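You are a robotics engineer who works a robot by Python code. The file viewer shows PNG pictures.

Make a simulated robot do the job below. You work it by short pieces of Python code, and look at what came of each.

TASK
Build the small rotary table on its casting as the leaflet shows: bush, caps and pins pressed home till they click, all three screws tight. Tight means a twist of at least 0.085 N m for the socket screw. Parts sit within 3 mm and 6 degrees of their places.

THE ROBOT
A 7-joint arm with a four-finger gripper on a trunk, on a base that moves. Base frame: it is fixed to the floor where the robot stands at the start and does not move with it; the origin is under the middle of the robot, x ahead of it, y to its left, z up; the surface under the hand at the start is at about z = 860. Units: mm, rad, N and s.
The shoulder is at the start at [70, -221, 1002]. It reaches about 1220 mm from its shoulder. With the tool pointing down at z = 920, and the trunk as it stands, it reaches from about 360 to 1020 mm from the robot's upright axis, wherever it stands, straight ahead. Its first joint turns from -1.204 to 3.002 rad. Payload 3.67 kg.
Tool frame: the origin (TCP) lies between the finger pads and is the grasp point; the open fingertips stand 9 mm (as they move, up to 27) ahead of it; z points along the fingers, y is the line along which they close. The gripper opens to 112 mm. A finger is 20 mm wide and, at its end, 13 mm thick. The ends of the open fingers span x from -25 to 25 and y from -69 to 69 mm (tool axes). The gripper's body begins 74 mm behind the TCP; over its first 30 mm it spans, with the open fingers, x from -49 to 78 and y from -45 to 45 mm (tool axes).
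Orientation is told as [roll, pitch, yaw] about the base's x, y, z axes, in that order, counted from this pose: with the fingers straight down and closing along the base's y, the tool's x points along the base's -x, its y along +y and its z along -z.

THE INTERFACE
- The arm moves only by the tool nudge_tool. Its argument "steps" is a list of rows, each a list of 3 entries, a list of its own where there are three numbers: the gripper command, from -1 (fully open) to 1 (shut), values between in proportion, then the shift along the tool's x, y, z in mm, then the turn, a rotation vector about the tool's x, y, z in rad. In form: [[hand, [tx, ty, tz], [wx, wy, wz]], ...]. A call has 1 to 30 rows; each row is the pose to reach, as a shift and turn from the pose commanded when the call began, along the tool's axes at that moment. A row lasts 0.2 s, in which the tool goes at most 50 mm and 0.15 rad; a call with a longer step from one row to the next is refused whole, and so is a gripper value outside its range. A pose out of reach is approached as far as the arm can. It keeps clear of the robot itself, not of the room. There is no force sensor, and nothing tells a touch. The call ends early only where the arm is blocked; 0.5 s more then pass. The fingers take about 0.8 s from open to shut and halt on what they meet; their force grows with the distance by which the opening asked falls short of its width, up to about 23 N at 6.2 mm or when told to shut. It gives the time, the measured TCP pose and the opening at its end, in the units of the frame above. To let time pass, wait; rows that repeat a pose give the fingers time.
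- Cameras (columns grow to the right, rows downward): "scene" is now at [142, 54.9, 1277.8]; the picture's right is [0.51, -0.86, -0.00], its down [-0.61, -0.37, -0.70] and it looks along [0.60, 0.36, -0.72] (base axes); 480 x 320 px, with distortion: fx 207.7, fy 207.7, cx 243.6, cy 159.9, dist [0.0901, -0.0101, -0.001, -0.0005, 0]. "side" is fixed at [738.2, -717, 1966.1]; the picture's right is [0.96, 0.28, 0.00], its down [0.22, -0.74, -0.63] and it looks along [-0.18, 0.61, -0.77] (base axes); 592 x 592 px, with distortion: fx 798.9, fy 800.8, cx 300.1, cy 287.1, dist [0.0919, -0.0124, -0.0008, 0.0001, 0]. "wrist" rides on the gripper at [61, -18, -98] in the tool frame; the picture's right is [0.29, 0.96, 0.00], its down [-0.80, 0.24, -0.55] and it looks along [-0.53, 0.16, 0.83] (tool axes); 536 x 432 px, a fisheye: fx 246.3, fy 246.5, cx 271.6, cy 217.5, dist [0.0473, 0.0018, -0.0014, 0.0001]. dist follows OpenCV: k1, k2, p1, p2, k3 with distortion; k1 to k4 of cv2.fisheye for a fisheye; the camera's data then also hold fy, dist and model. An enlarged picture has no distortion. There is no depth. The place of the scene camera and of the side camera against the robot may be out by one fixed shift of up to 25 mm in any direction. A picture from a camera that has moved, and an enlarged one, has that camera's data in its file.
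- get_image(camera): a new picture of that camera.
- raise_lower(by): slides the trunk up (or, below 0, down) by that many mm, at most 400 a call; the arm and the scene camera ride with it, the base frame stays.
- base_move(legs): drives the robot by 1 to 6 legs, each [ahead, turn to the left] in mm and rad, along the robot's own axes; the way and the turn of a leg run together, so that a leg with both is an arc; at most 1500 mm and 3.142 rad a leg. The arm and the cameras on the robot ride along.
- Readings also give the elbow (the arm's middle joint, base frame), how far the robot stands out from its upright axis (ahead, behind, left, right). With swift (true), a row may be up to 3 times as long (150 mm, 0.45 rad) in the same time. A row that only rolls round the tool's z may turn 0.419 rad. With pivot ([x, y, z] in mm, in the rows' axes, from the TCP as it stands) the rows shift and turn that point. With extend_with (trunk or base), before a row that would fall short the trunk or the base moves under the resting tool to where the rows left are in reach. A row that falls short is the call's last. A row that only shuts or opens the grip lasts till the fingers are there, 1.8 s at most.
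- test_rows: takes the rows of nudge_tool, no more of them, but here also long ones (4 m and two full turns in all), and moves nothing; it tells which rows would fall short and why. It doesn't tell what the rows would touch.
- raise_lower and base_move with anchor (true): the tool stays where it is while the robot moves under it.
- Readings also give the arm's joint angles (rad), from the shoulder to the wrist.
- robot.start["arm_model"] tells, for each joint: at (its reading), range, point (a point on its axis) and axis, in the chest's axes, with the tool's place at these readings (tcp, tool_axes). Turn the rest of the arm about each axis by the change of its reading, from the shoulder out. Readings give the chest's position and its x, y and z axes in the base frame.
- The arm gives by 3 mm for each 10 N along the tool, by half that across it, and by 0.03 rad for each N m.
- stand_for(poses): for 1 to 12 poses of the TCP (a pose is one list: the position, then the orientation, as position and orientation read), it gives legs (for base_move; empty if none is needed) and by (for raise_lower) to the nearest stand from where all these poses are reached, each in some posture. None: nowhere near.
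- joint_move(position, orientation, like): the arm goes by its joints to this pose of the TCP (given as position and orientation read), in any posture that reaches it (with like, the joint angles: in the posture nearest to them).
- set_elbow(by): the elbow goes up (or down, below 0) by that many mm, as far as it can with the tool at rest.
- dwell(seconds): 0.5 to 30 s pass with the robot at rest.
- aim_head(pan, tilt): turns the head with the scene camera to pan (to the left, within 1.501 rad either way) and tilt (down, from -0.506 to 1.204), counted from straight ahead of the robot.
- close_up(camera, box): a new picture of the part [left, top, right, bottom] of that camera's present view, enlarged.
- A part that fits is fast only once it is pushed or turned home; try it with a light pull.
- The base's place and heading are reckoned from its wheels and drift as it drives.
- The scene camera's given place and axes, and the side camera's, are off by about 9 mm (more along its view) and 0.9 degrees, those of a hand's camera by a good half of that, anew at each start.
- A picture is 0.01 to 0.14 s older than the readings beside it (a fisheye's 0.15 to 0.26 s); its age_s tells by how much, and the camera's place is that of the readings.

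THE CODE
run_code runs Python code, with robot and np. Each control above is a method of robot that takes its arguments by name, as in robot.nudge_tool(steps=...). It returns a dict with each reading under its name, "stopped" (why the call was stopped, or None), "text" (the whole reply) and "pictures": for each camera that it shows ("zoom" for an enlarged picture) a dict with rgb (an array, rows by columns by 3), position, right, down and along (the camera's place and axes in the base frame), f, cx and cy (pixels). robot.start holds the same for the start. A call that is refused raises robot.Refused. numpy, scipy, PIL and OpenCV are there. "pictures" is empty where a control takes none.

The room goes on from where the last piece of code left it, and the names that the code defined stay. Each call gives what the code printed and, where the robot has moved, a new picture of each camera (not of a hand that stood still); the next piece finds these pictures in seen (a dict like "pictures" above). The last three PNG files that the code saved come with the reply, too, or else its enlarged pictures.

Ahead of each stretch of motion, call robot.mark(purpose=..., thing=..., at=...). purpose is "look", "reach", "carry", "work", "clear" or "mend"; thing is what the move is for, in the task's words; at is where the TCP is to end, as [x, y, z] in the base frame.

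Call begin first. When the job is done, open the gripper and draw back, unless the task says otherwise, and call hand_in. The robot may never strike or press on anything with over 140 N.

Request:
begin()

```text
The code runs in /workdir/runs/start0.
t: 0.0
position: [484.5, 235.6, 1212.7]
orientation: [0.002, -0.001, -0.001]
opening: 111.8
joint angles: [2.96, -0.112, 0.881, 1.59, -0.072, -1.351, 0.901]
elbow: [184.3, -138.3, 1502.7]
trunk travel left (down, up): [-450.0, 390.0]
robot x, y, heading: [-0.9, 2.8, -0.004]
stands out: [545.0, 280.0, 314.0, 300.0]
chest position: [-0.0, 0.1, 1002.6]
chest axes: [[1.0, 0.0, -0.0001], [0.0, 1.0, 0.0001], [0.0001, -0.0001, 1.0]]
head pan, tilt: [0.539, 0.799]
at 0 s; pictures: scene, wrist, side
```

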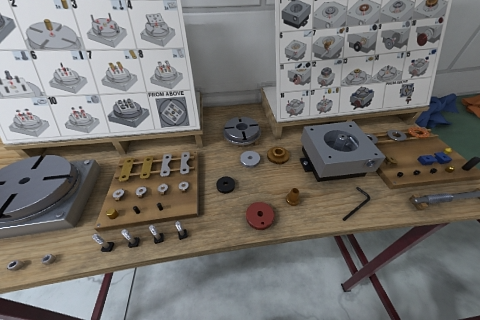

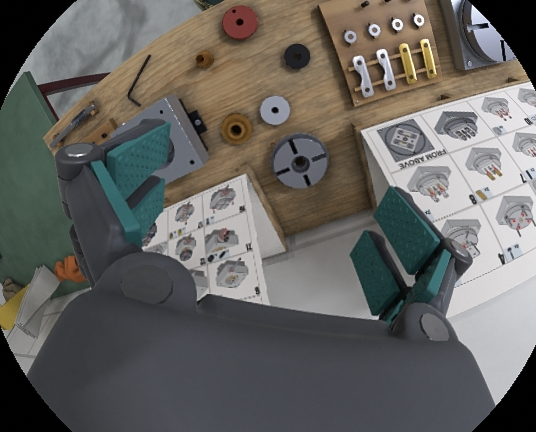

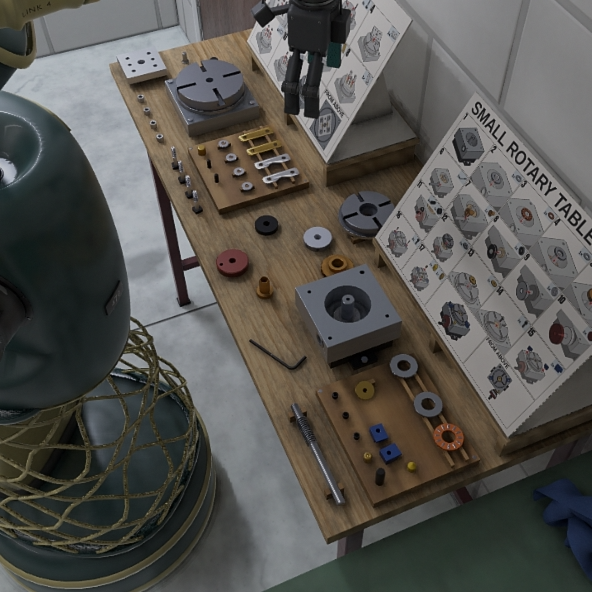

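```python
print(robot.start.keys())
print(robot.start['arm_model'])
from PIL import Image
def sv(p,name,scale=1):
    im=Image.fromarray(p['rgb'] if isinstance(p,dict) else p)
    if scale!=1: im=im.resize((int(im.width*scale),int(im.height*scale)),Image.LANCZOS)
    im.save(name)
r=robot.close_up(camera='side',box=[370,80,592,440]); print(r['text']); sv(r['pictures']['zoom'],'a.png')
print({k:v for k,v in r['pictures']['zoom'].items() if k!='rgb'}, r['pictures']['zoom']['rgb'].shape)
r=robot.close_up(camera='scene',box=[270,0,450,125]); sv(r['pictures']['zoom'],'b.png')
r=robot.close_up(camera='side',box=[200,170,500,520]); sv(r['pictures']['zoom'],'c.png')
```

```text
dict_keys(['stopped', 'text', 't', 'position', 'orientation', 'opening', 'joint angles', 'elbow', 'trunk travel left (down, up)', 'robot x, y, heading', 'stands out', 'chest position', 'chest axes', 'head pan, tilt', 'pictures', 'arm_model'])
{'at': [2.96008, -0.11153, 0.88191, 1.59034, -0.07173, -1.35071, 0.90059], 'range': [[-1.15192, 2.96706], [-0.40143, 2.56563], [-2.56563, 2.56563], [0.03491, 2.51327], [-2.86234, 2.86234], [-2.00713, 2.00713], [-3.00197, 3.00197]], 'point': [[69.9, -136.1, 0.1], [69.9, -221.4, 0.1], [97.9, -204.0, 152.6], [185.5, -135.5, 501.1], [285.5, -13.4, 503.2], [483.4, 236.2, 431.9], [483.4, 236.2, 376.9]], 'axis': [[0.0, -1.0, 0.0001], [0.9836, 0.0, -0.1805], [0.1794, 0.1113, 0.9775], [-0.772, 0.6317, 0.0697], [0.6061, 0.7648, -0.2184], [0.7838, -0.6211, 0.0002], [0.0002, -0.0001, -1.0]], 'slides': [False, False, False, False, False, False, False], 'tcp': [483.4, 236.2, 210.4], 'tool_axes': [[-1.0, 0.0, -0.0002], [0.0, 1.0, -0.0001], [0.0002, -0.0001, -1.0]]}
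1.66 times; it has an f, cx and cy of its own
{'position': array([ 738.2, -717. , 1966.1]), 'right': array([0.9603, 0.2788, 0.    ]), 'down': array([ 0.2159, -0.7435, -0.6329]), 'along': array([-0.1765,  0.6078, -0.7742]), 'f': 1324.3, 'cx': 90.6, 'cy': 339.9, 'age_s': 0.092} (592, 592, 3)
at 0 s; pictures: a.png, b.png, c.png
```

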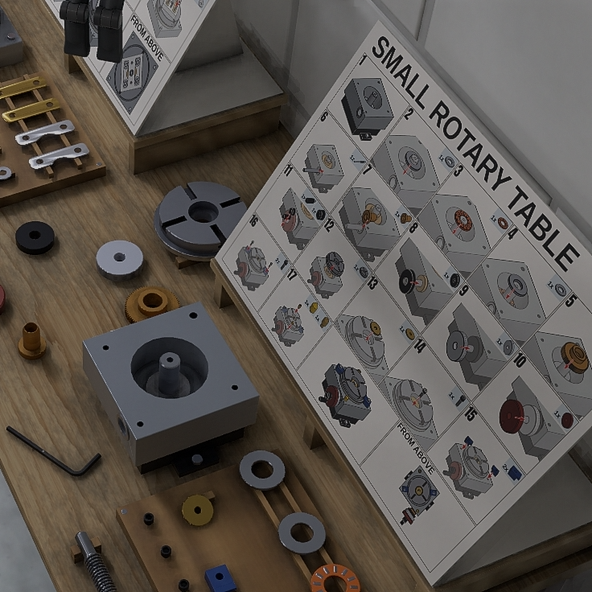

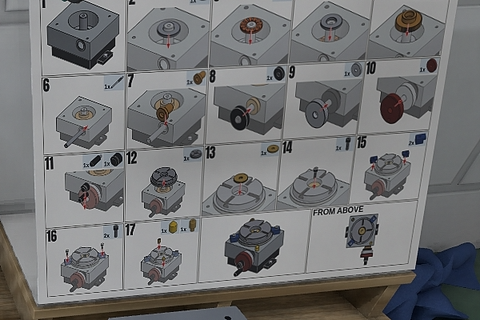

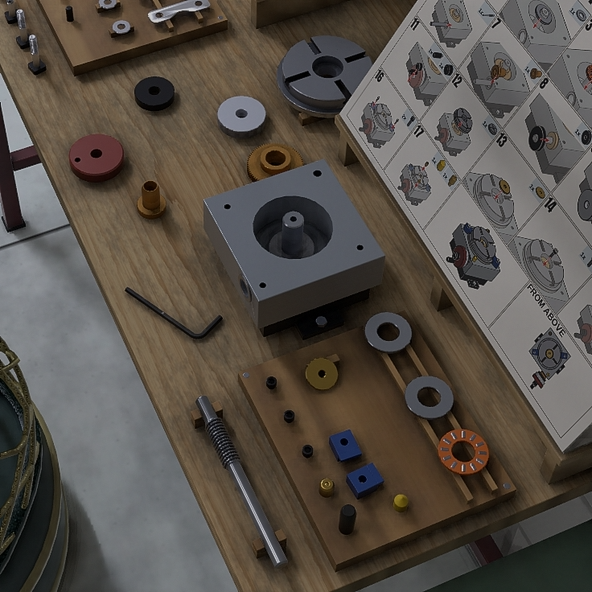

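```python
def zoom(cam,box):
    return robot.close_up(camera=cam,box=[float(b) for b in box])['pictures']['zoom']
def grid(ps,cols,name,scale=1):
    ims=[p['rgb'] if isinstance(p,dict) else p for p in ps]
    h=max(i.shape[0] for i in ims); w=max(i.shape[1] for i in ims)
    rows=(len(ims)+cols-1)//cols
    o=np.zeros((rows*h,cols*w,3),np.uint8)
    for k,i in enumerate(ims):
        o[(k//cols)*h:(k//cols)*h+i.shape[0],(k%cols)*w:(k%cols)*w+i.shape[1]]=i
    sv(o,name,scale)
ps=[zoom('scene',[x,y,x+81,y+54]) for y in (0,36,72) for x in (276,356)]
grid(ps[:2],2,'a.png',1.8);grid(ps[2:4],2,'b.png',1.8);grid(ps[4:],2,'c.png',1.8)
```

```text
at 0 s; pictures: a.png, b.png, c.png
```

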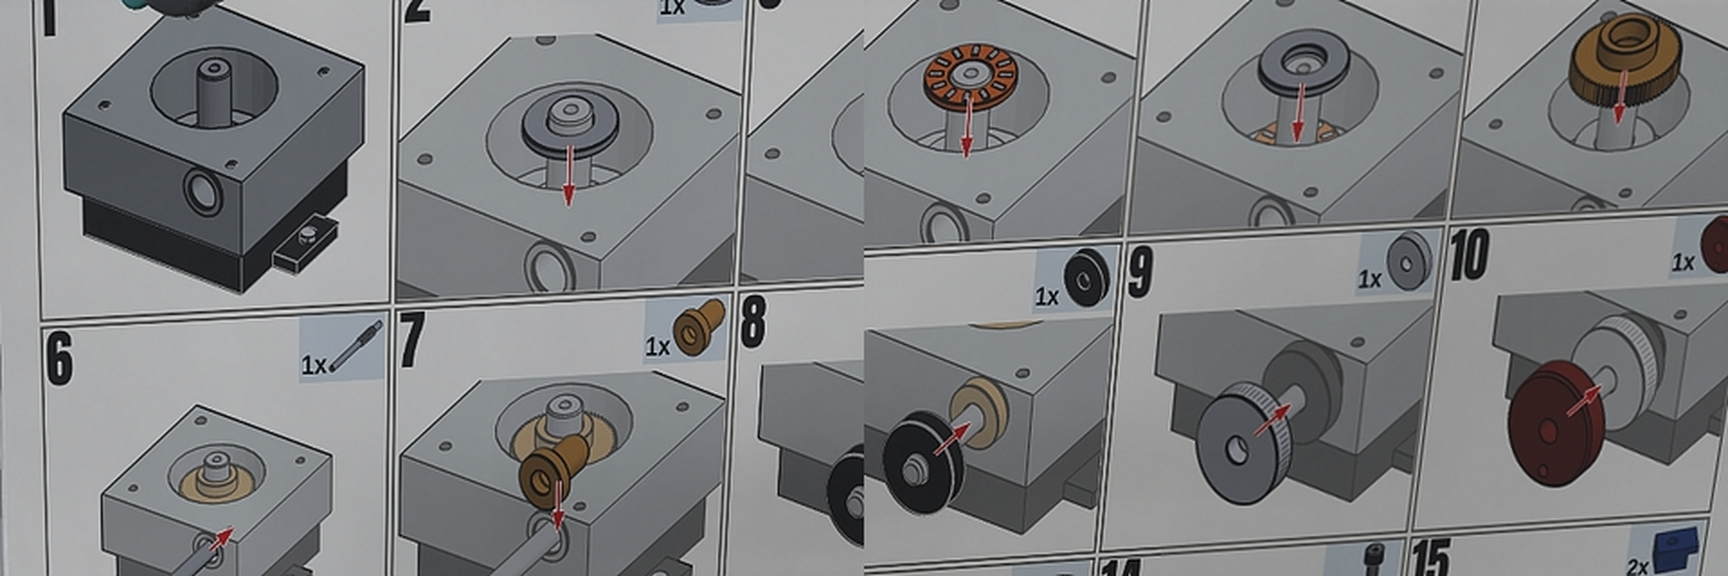

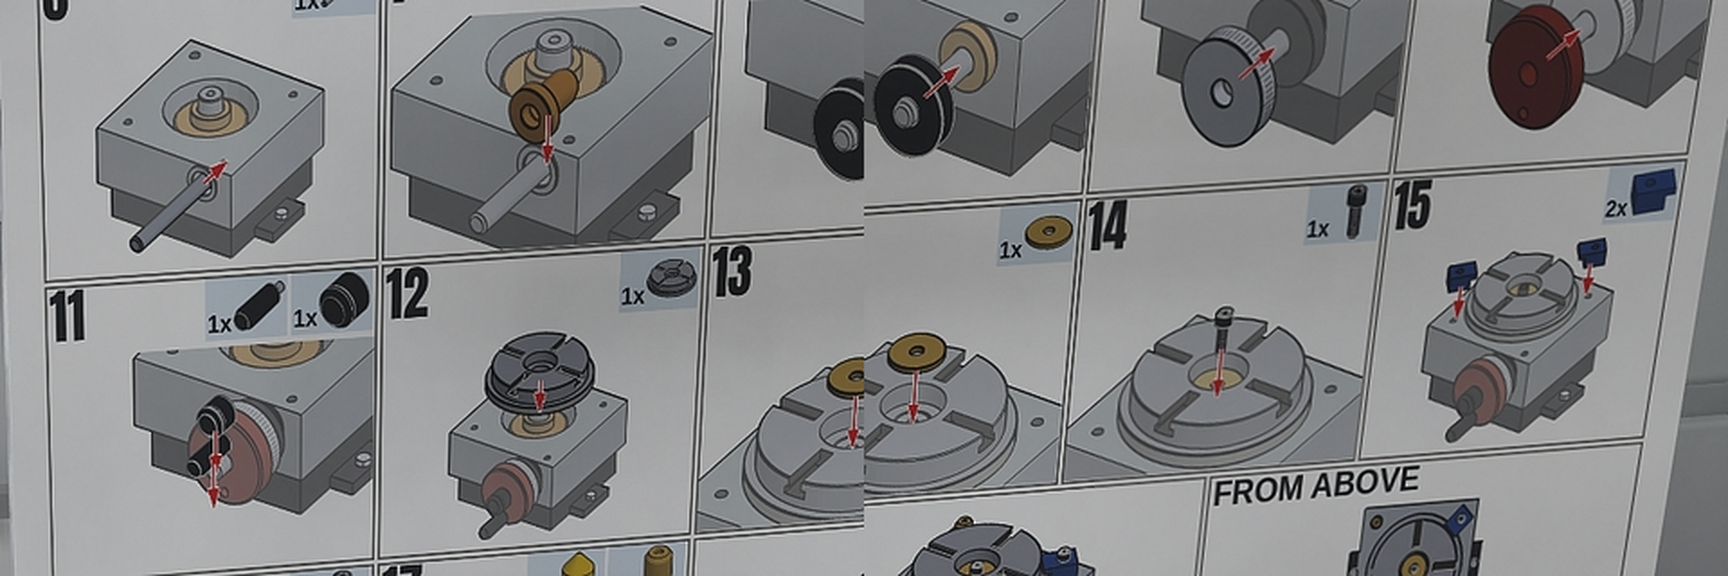

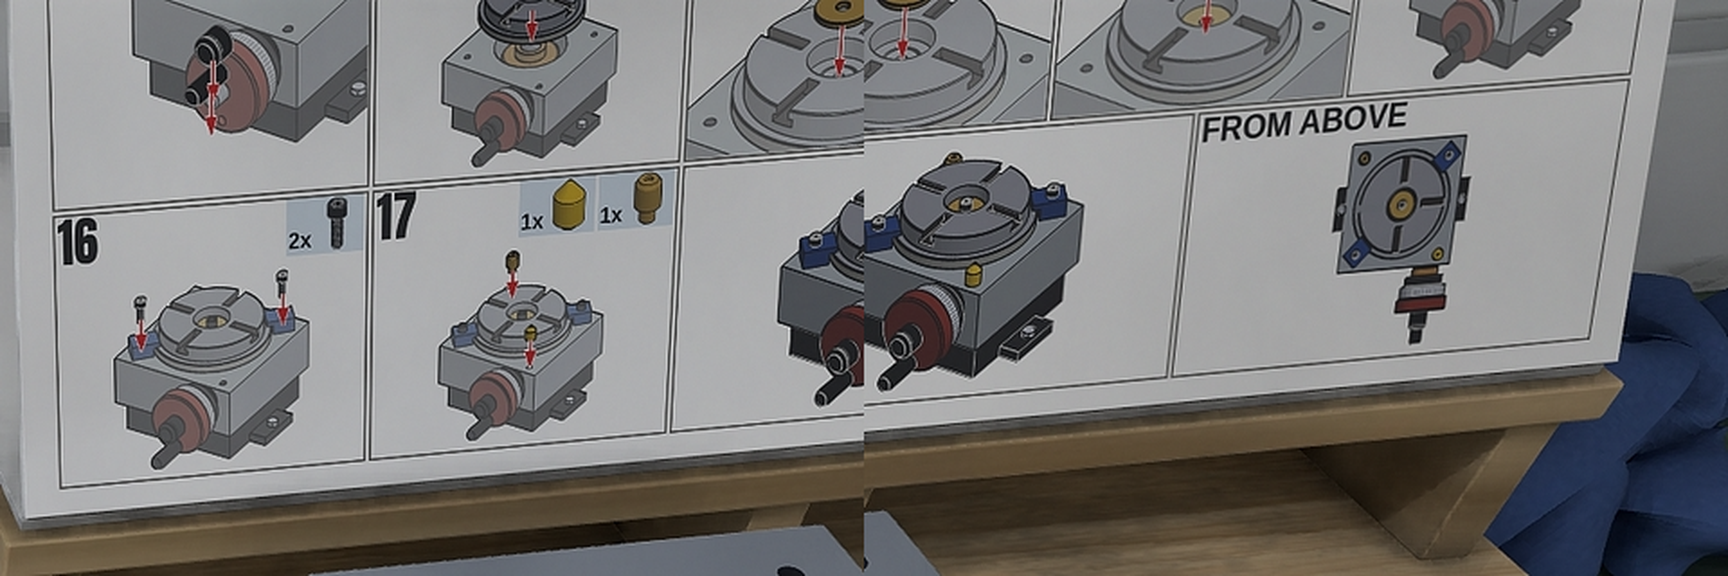

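```python
ps=[zoom('side',[x,y,x+100,y+100]) for (x,y) in [(310,360),(380,350),(340,420),(275,395)]]
grid(ps,2,'a.png',1.2)
ps=[zoom('side',[x,y,x+100,y+100]) for (x,y) in [(295,265),(205,210),(295,185),(240,300)]]
grid(ps,2,'b.png',1.2)
ps=[zoom('scene',[x,y,x+81,y+54]) for (x,y) in [(300,120),(375,125),(400,160),(335,180),(210,110),(215,175)]]
grid(ps,2,'c.png',1.5)
```

```text
Traceback (most recent call last):
  File "code3", line 5, in <module>
    ps=[zoom('scene',[x,y,x+81,y+54]) for (x,y) in [(300,120),(375,125),(400,160),(335,180),(210,110),(215,175)]]
        ~~~~^^^^^^^^^^^^^^^^^^^^^^^^^
  File "code2", line 2, in zoom
    return robot.close_up(camera=cam,box=[float(b) for b in box])['pictures']['zoom']
           ~~~~~~~~~~~~~~^^^^^^^^^^^^^^^^^^^^^^^^^^^^^^^^^^^^^^^^
Refused: 481.0 is not a number from 0 to 480
at 0 s; pictures: a.png, b.png
```

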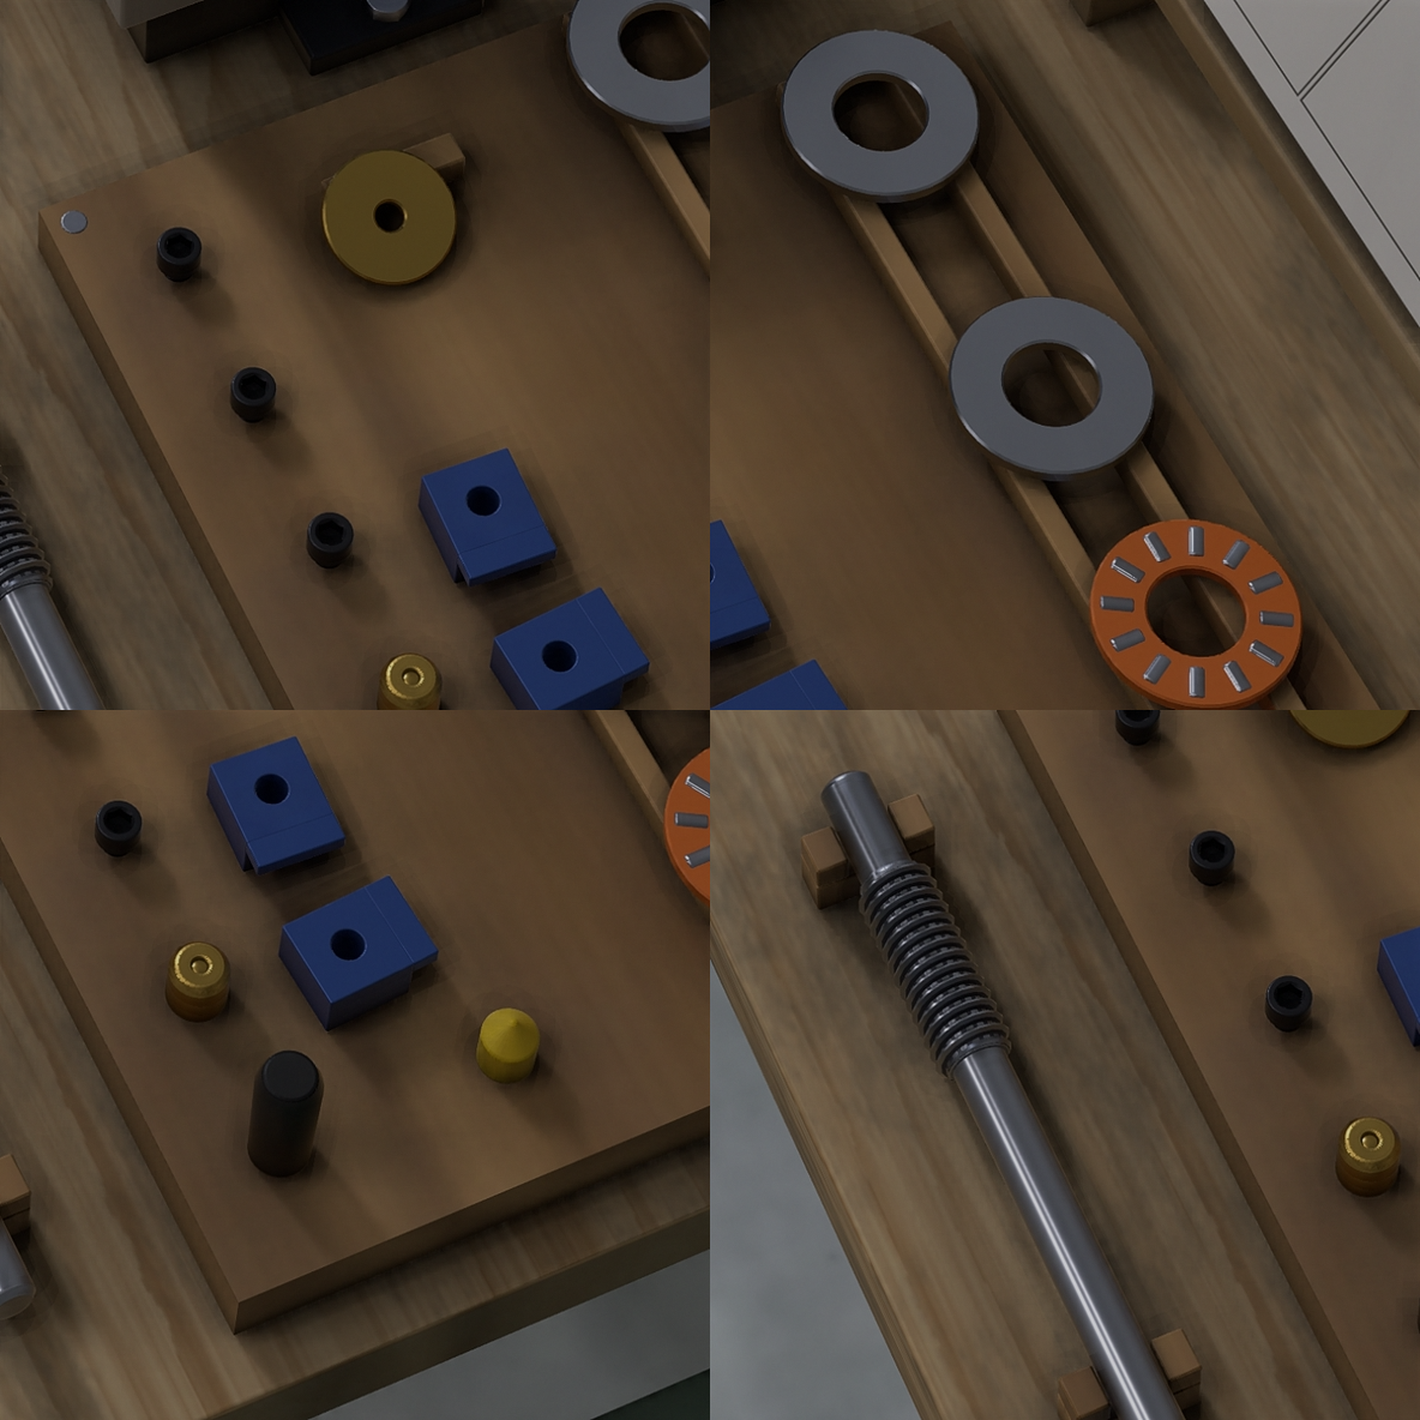

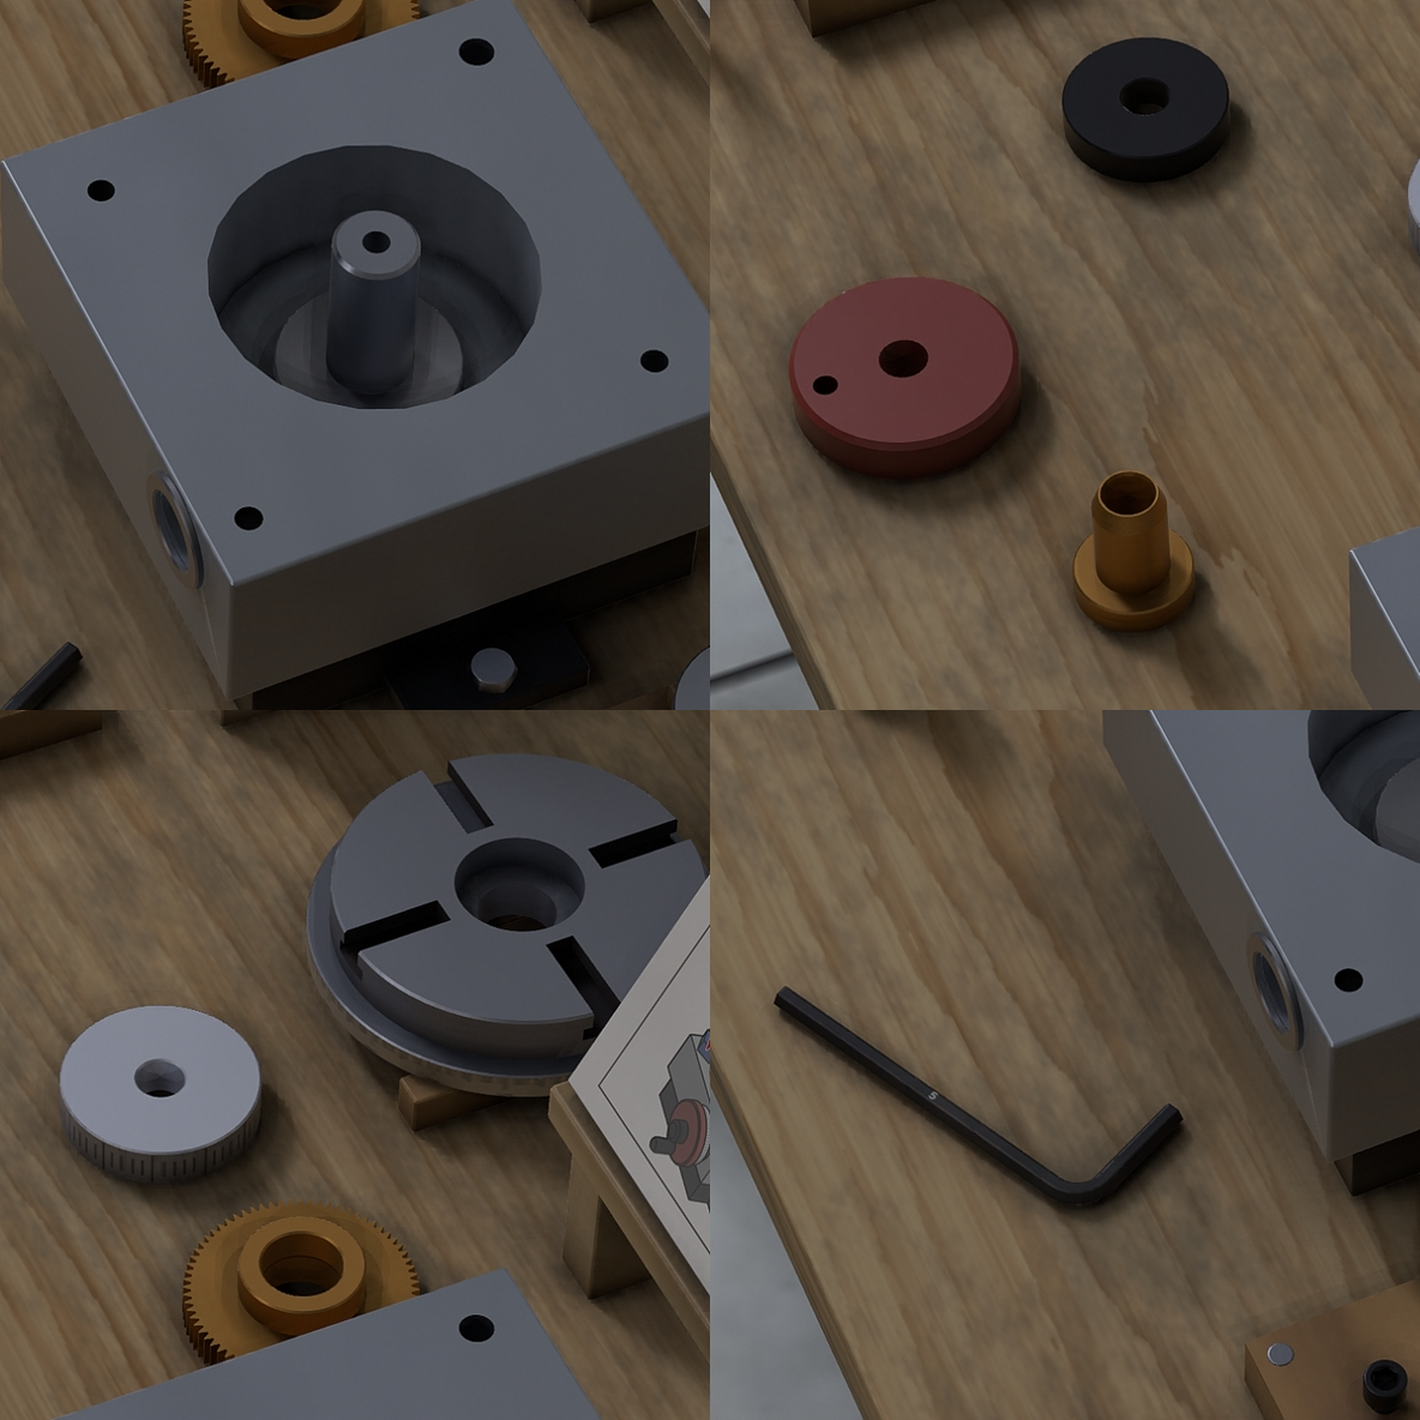

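```python
ps=[zoom('scene',[x,y,x+81,y+54]) for (x,y) in [(300,120),(375,122),(399,160),(325,180),(210,110),(215,172)]]
grid(ps[:4],2,'a.png',1.7);grid(ps[4:],2,'b.png',1.7)
sv(zoom('side',[100,20,400,320]),'c.png',2)
```

```text
at 0 s; pictures: a.png, b.png, c.png
```

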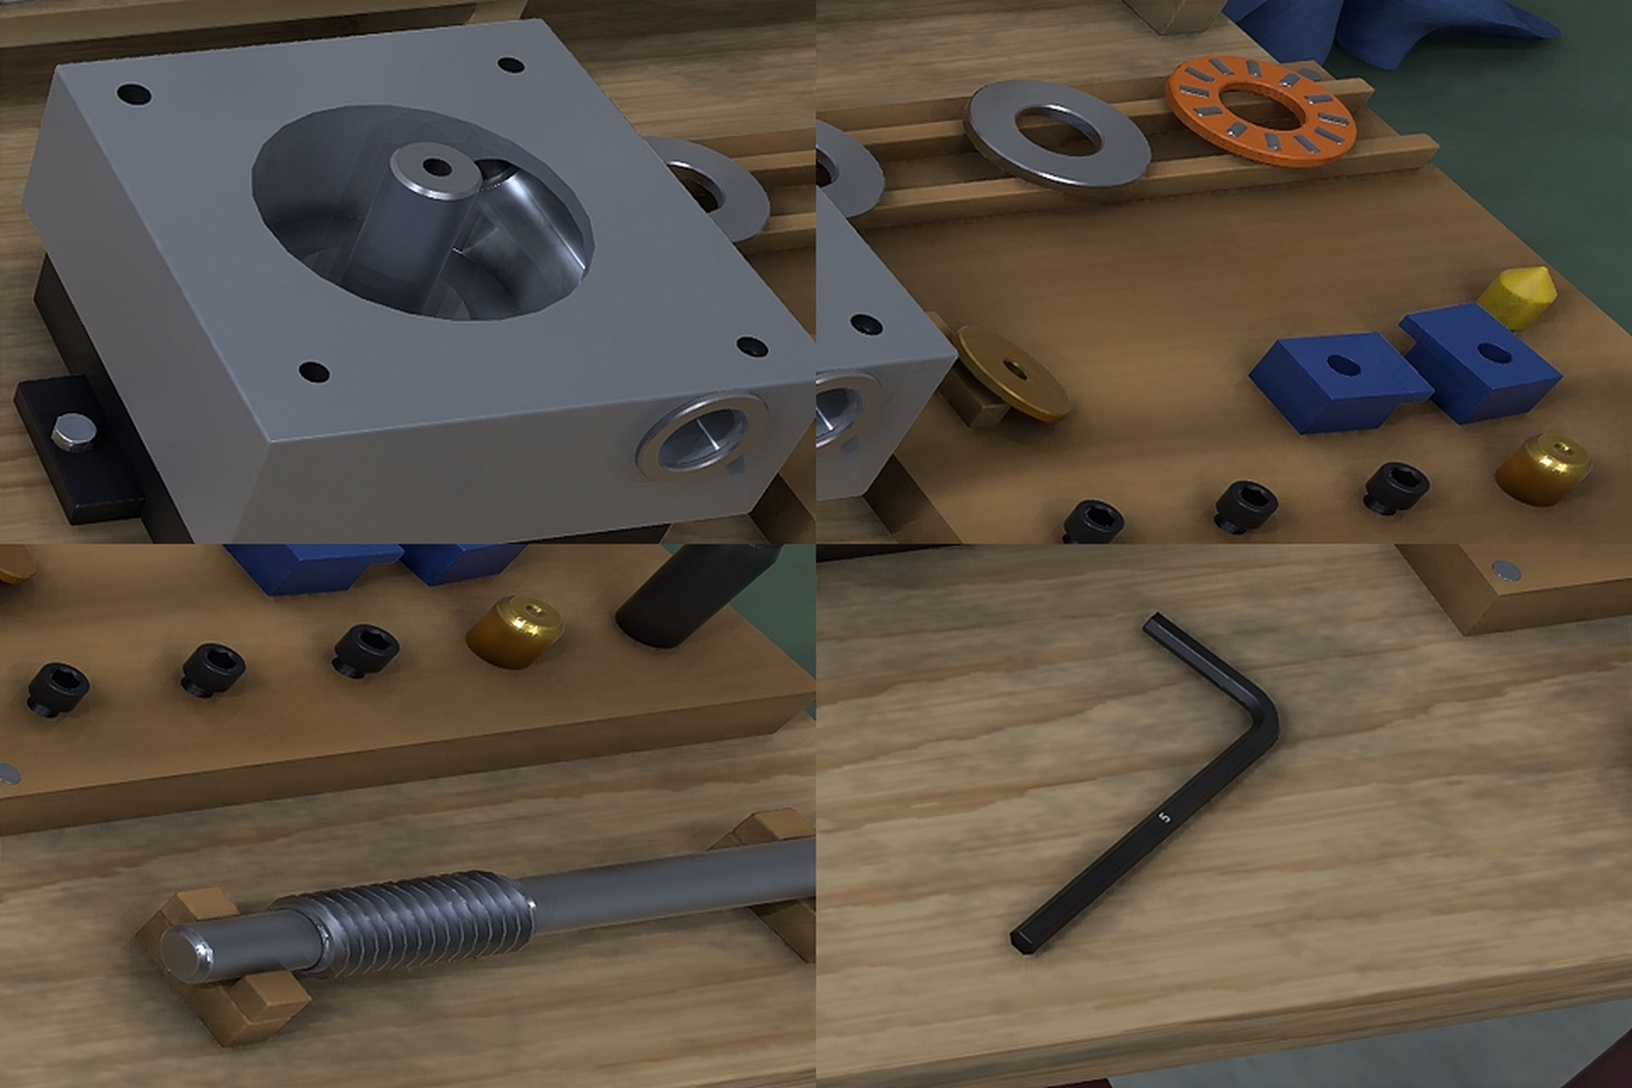

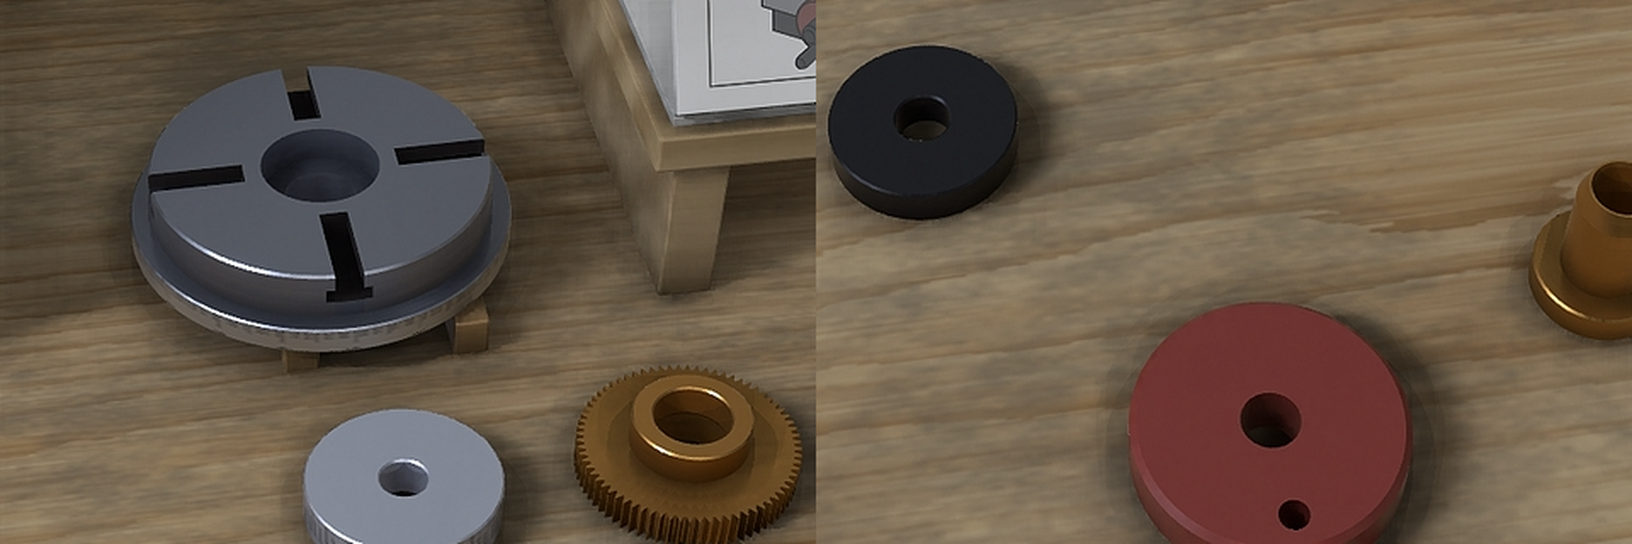

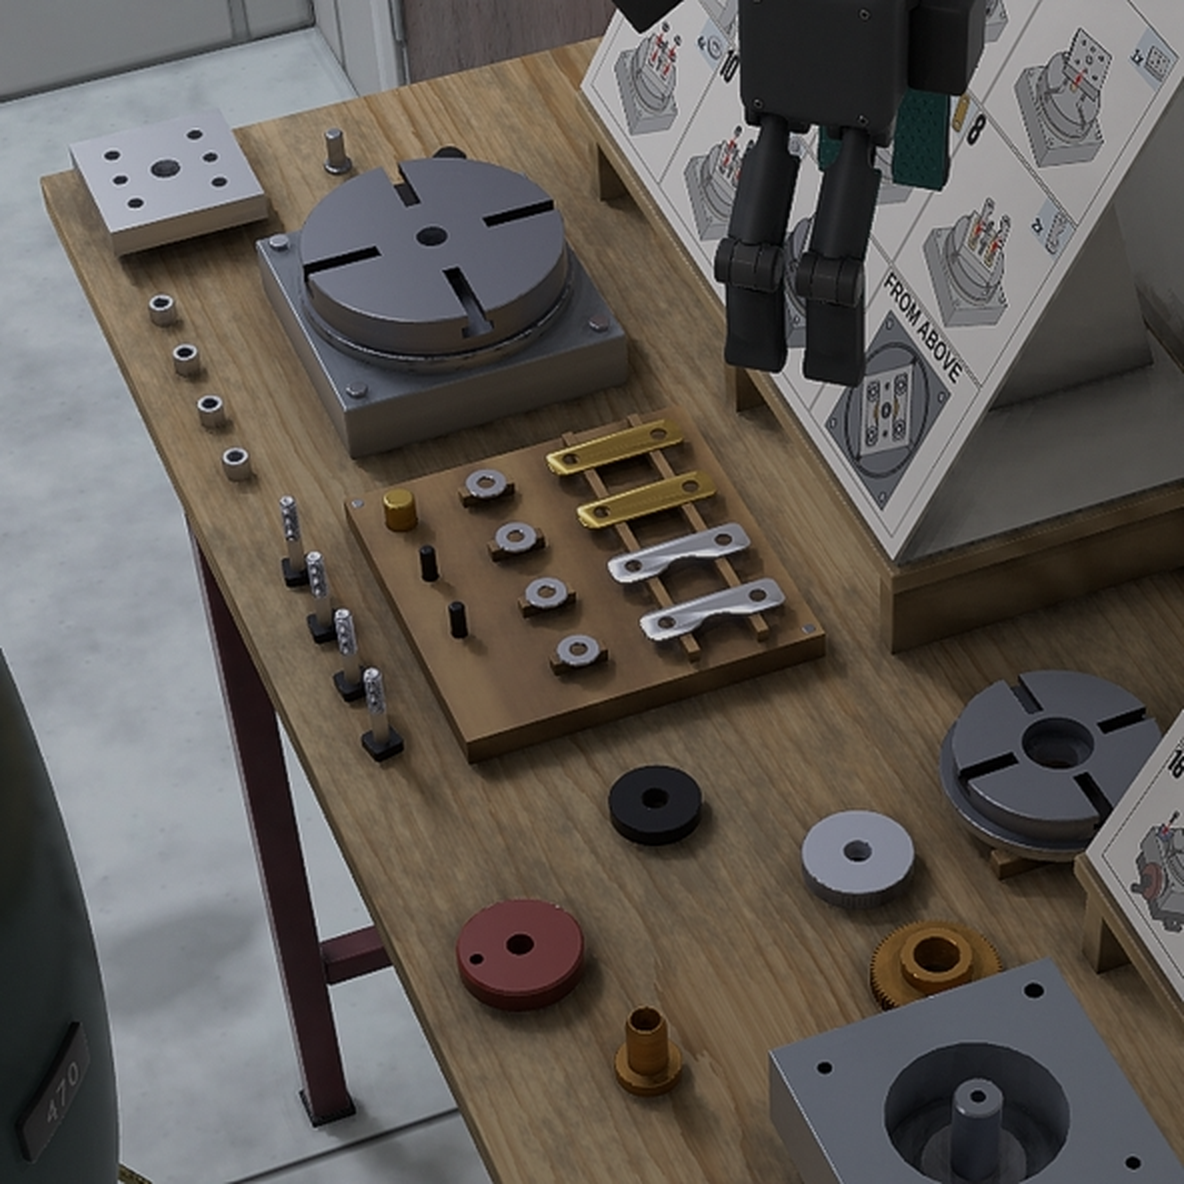

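```python
ps=[zoom('wrist',[x,y,x+150,y+121]) for (x,y) in [(40,70),(180,70),(300,0),(170,0)]]
grid(ps,2,'a.png',1.5)
ps=[zoom('side',[x,y,x+100,y+100]) for (x,y) in [(160,30),(370,290)]]
grid(ps,2,'b.png',1.3)
ps=[zoom('wrist',[40,100,220,300]),zoom('wrist',[330,170,490,350])]
grid(ps,2,'c.png',1.5)
```

```text
at 0 s; pictures: a.png, b.png, c.png
```

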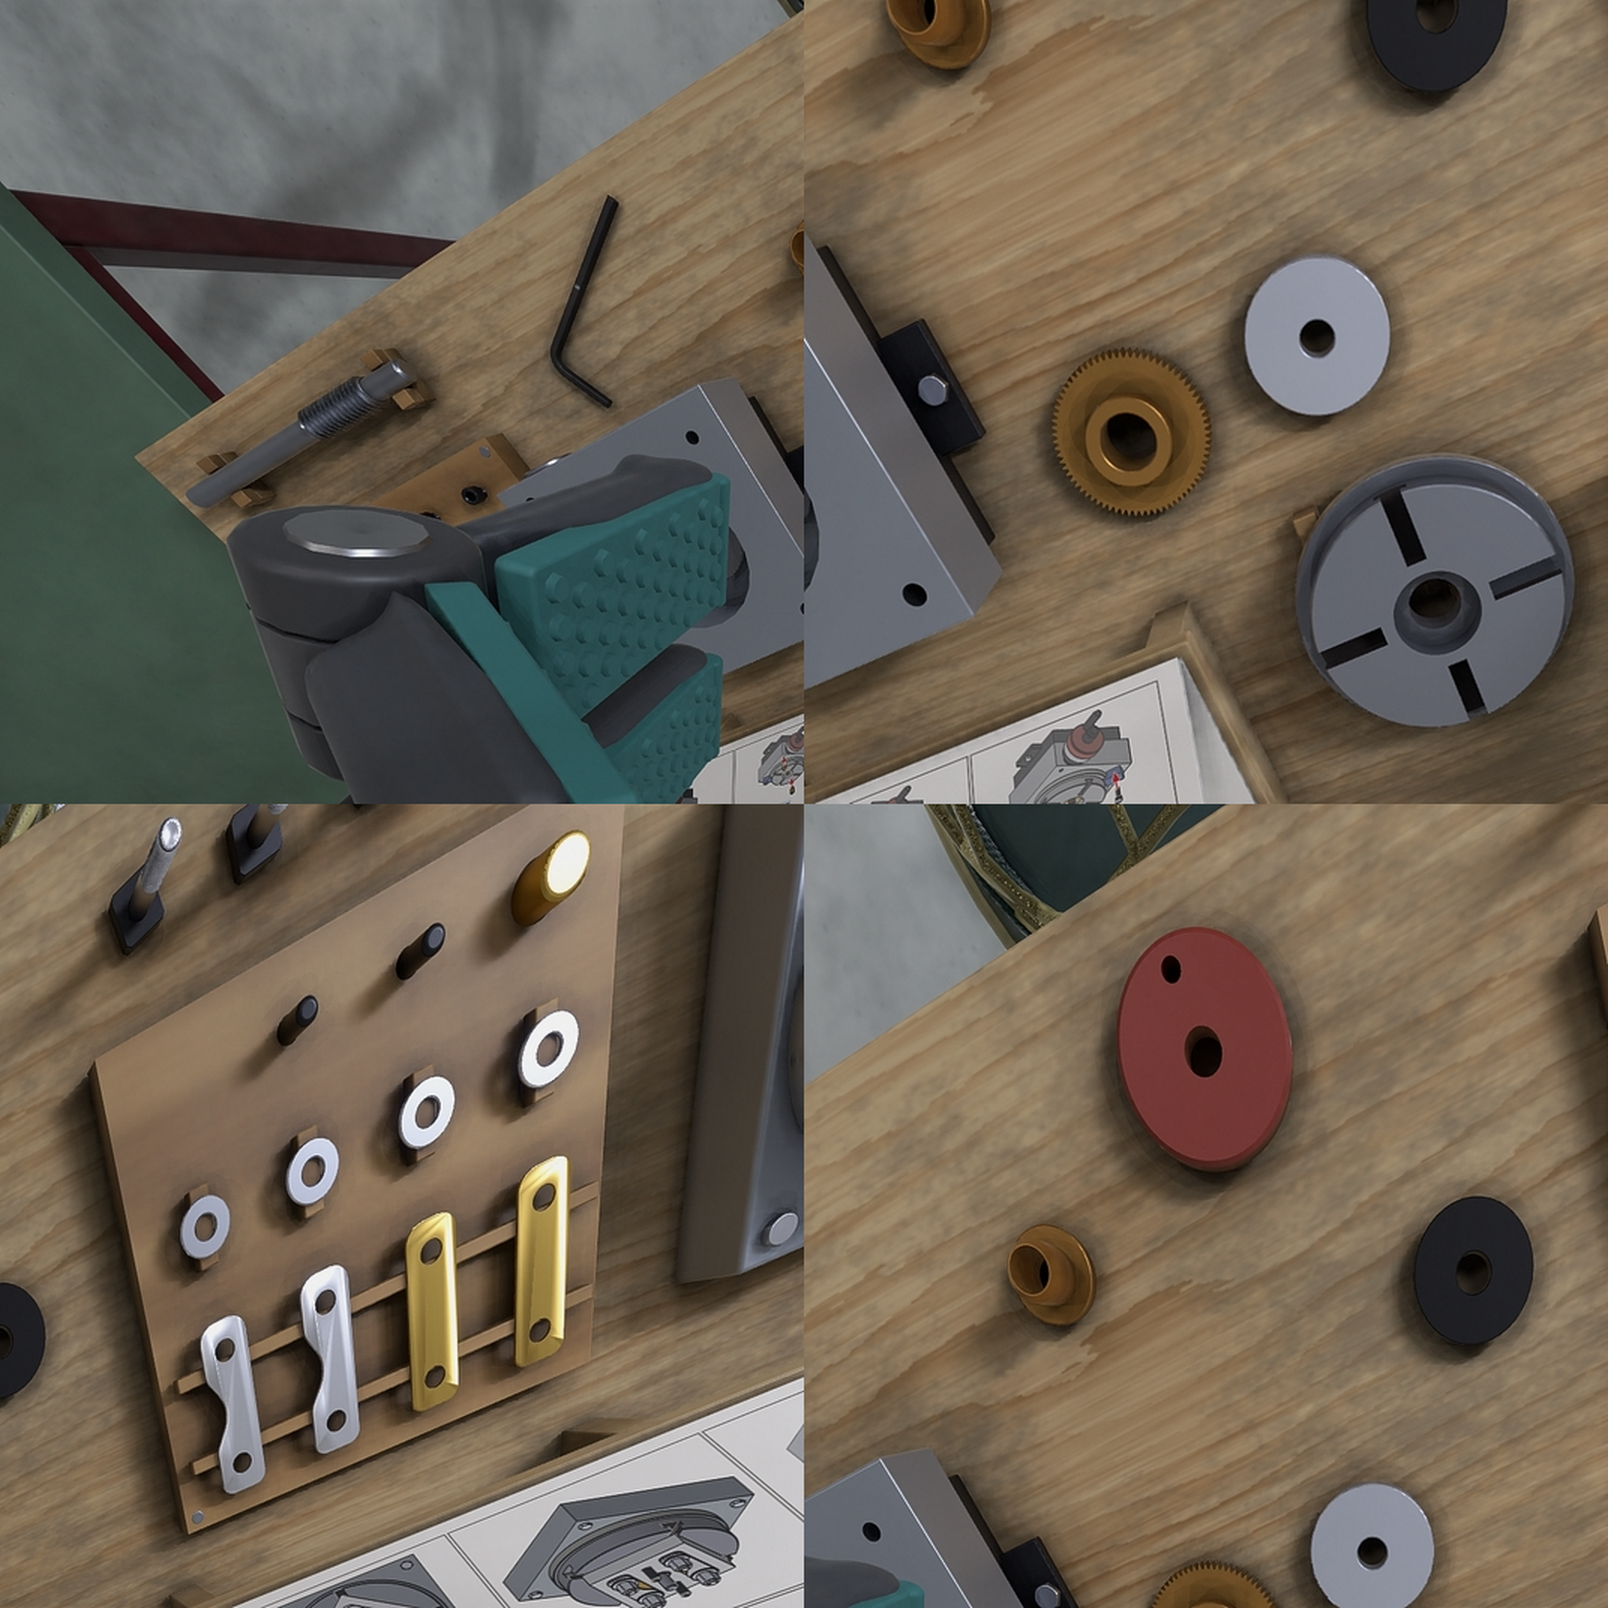

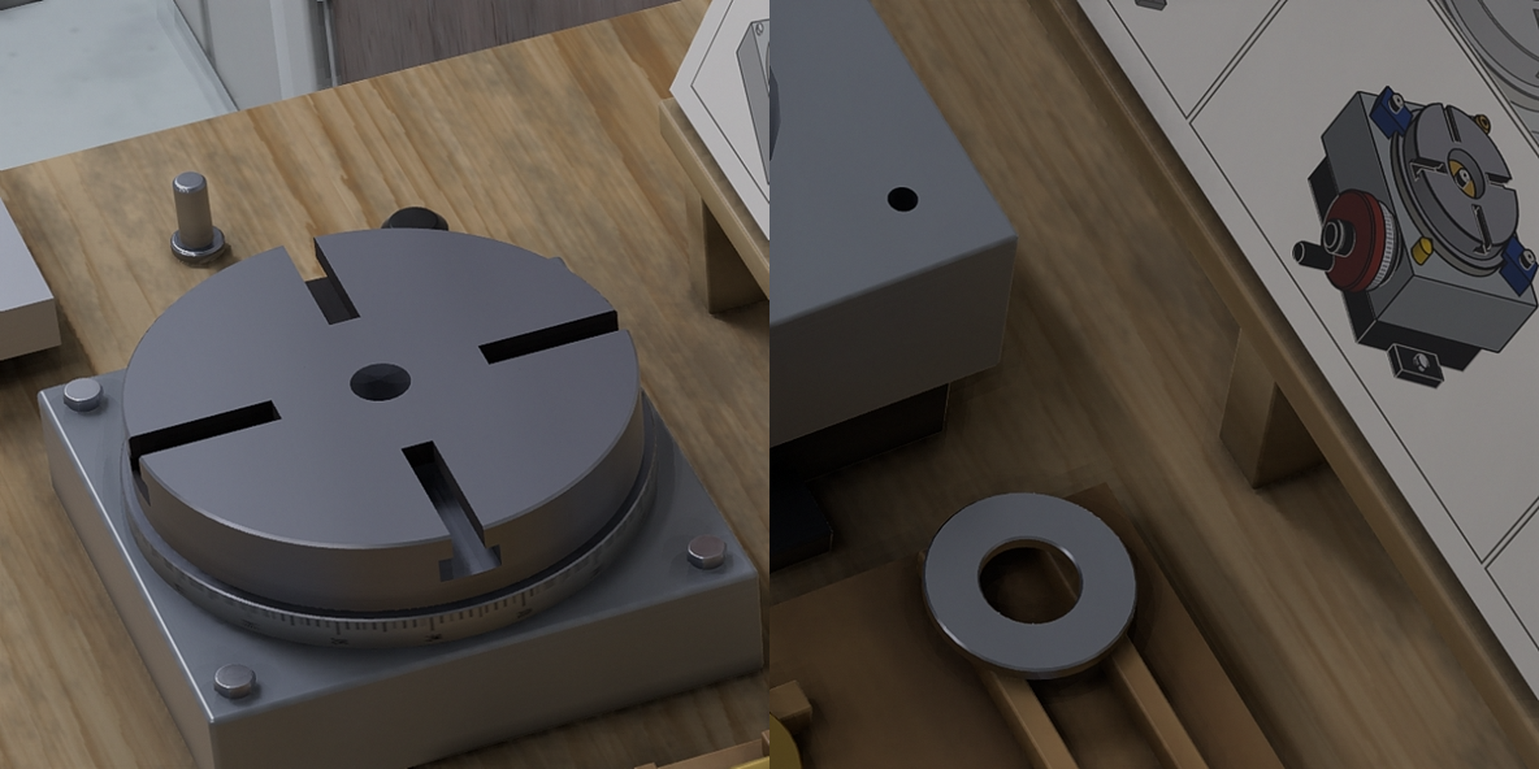

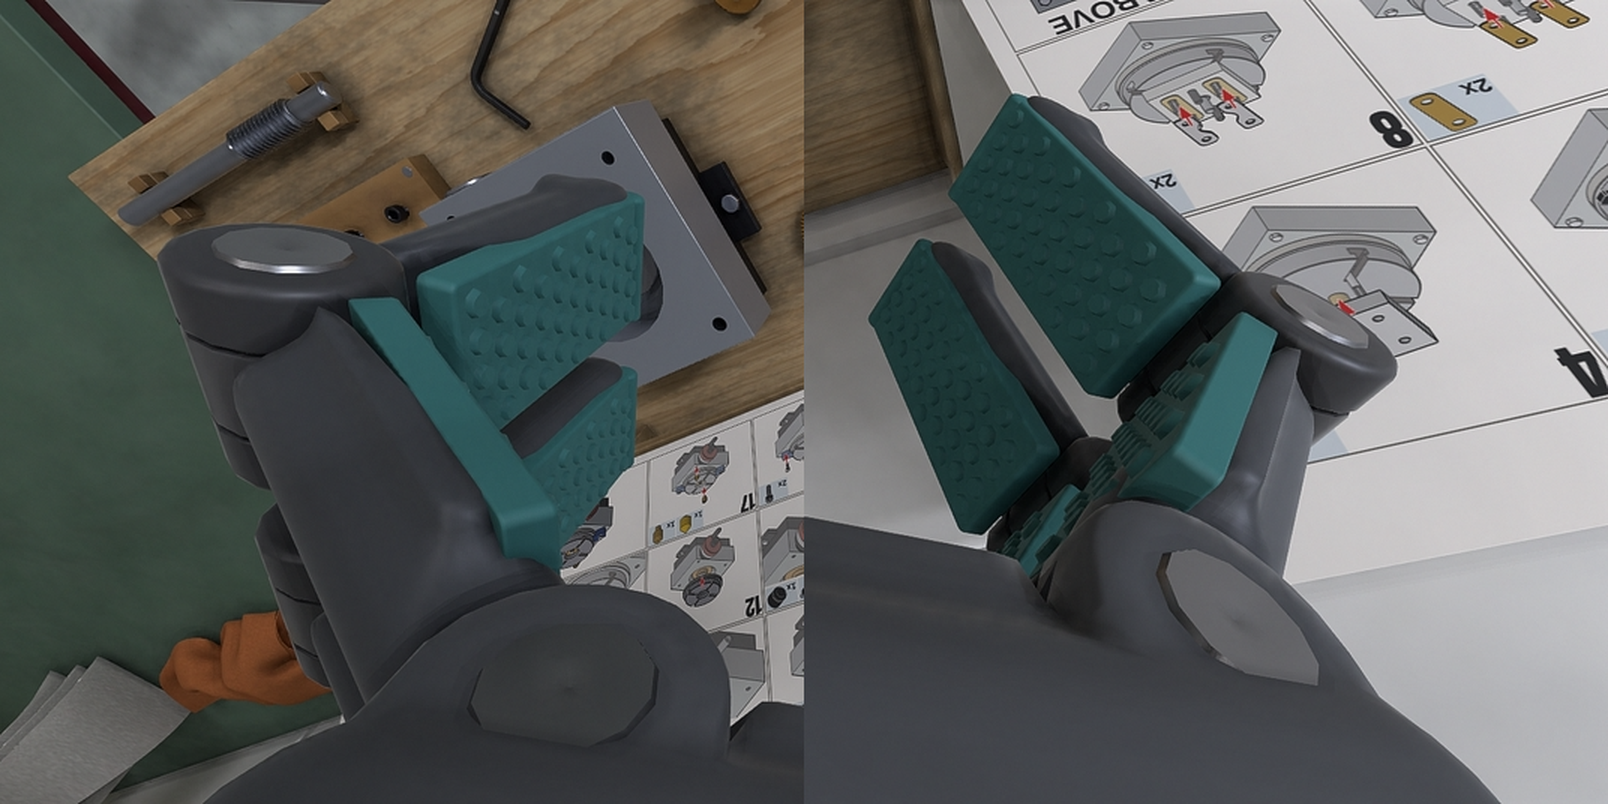

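```python
ps=[zoom('scene',[x,y,x+105,y+70]) for (x,y) in [(0,0),(90,0),(0,70),(90,70)]]
grid(ps,2,'a.png',1.7)
ps=[zoom('scene',b) for b in [(285,60,330,90),(340,78,400,118),(385,72,430,102),(300,80,345,110)]]
grid(ps,2,'b.png',1.7)
ps=[zoom('side',b) for b in [(440,100,540,200),(492,170,592,270),(400,170,500,270),(492,270,592,370)]]
grid(ps,2,'c.png',1.3)
```

```text
at 0 s; pictures: a.png, b.png, c.png
```

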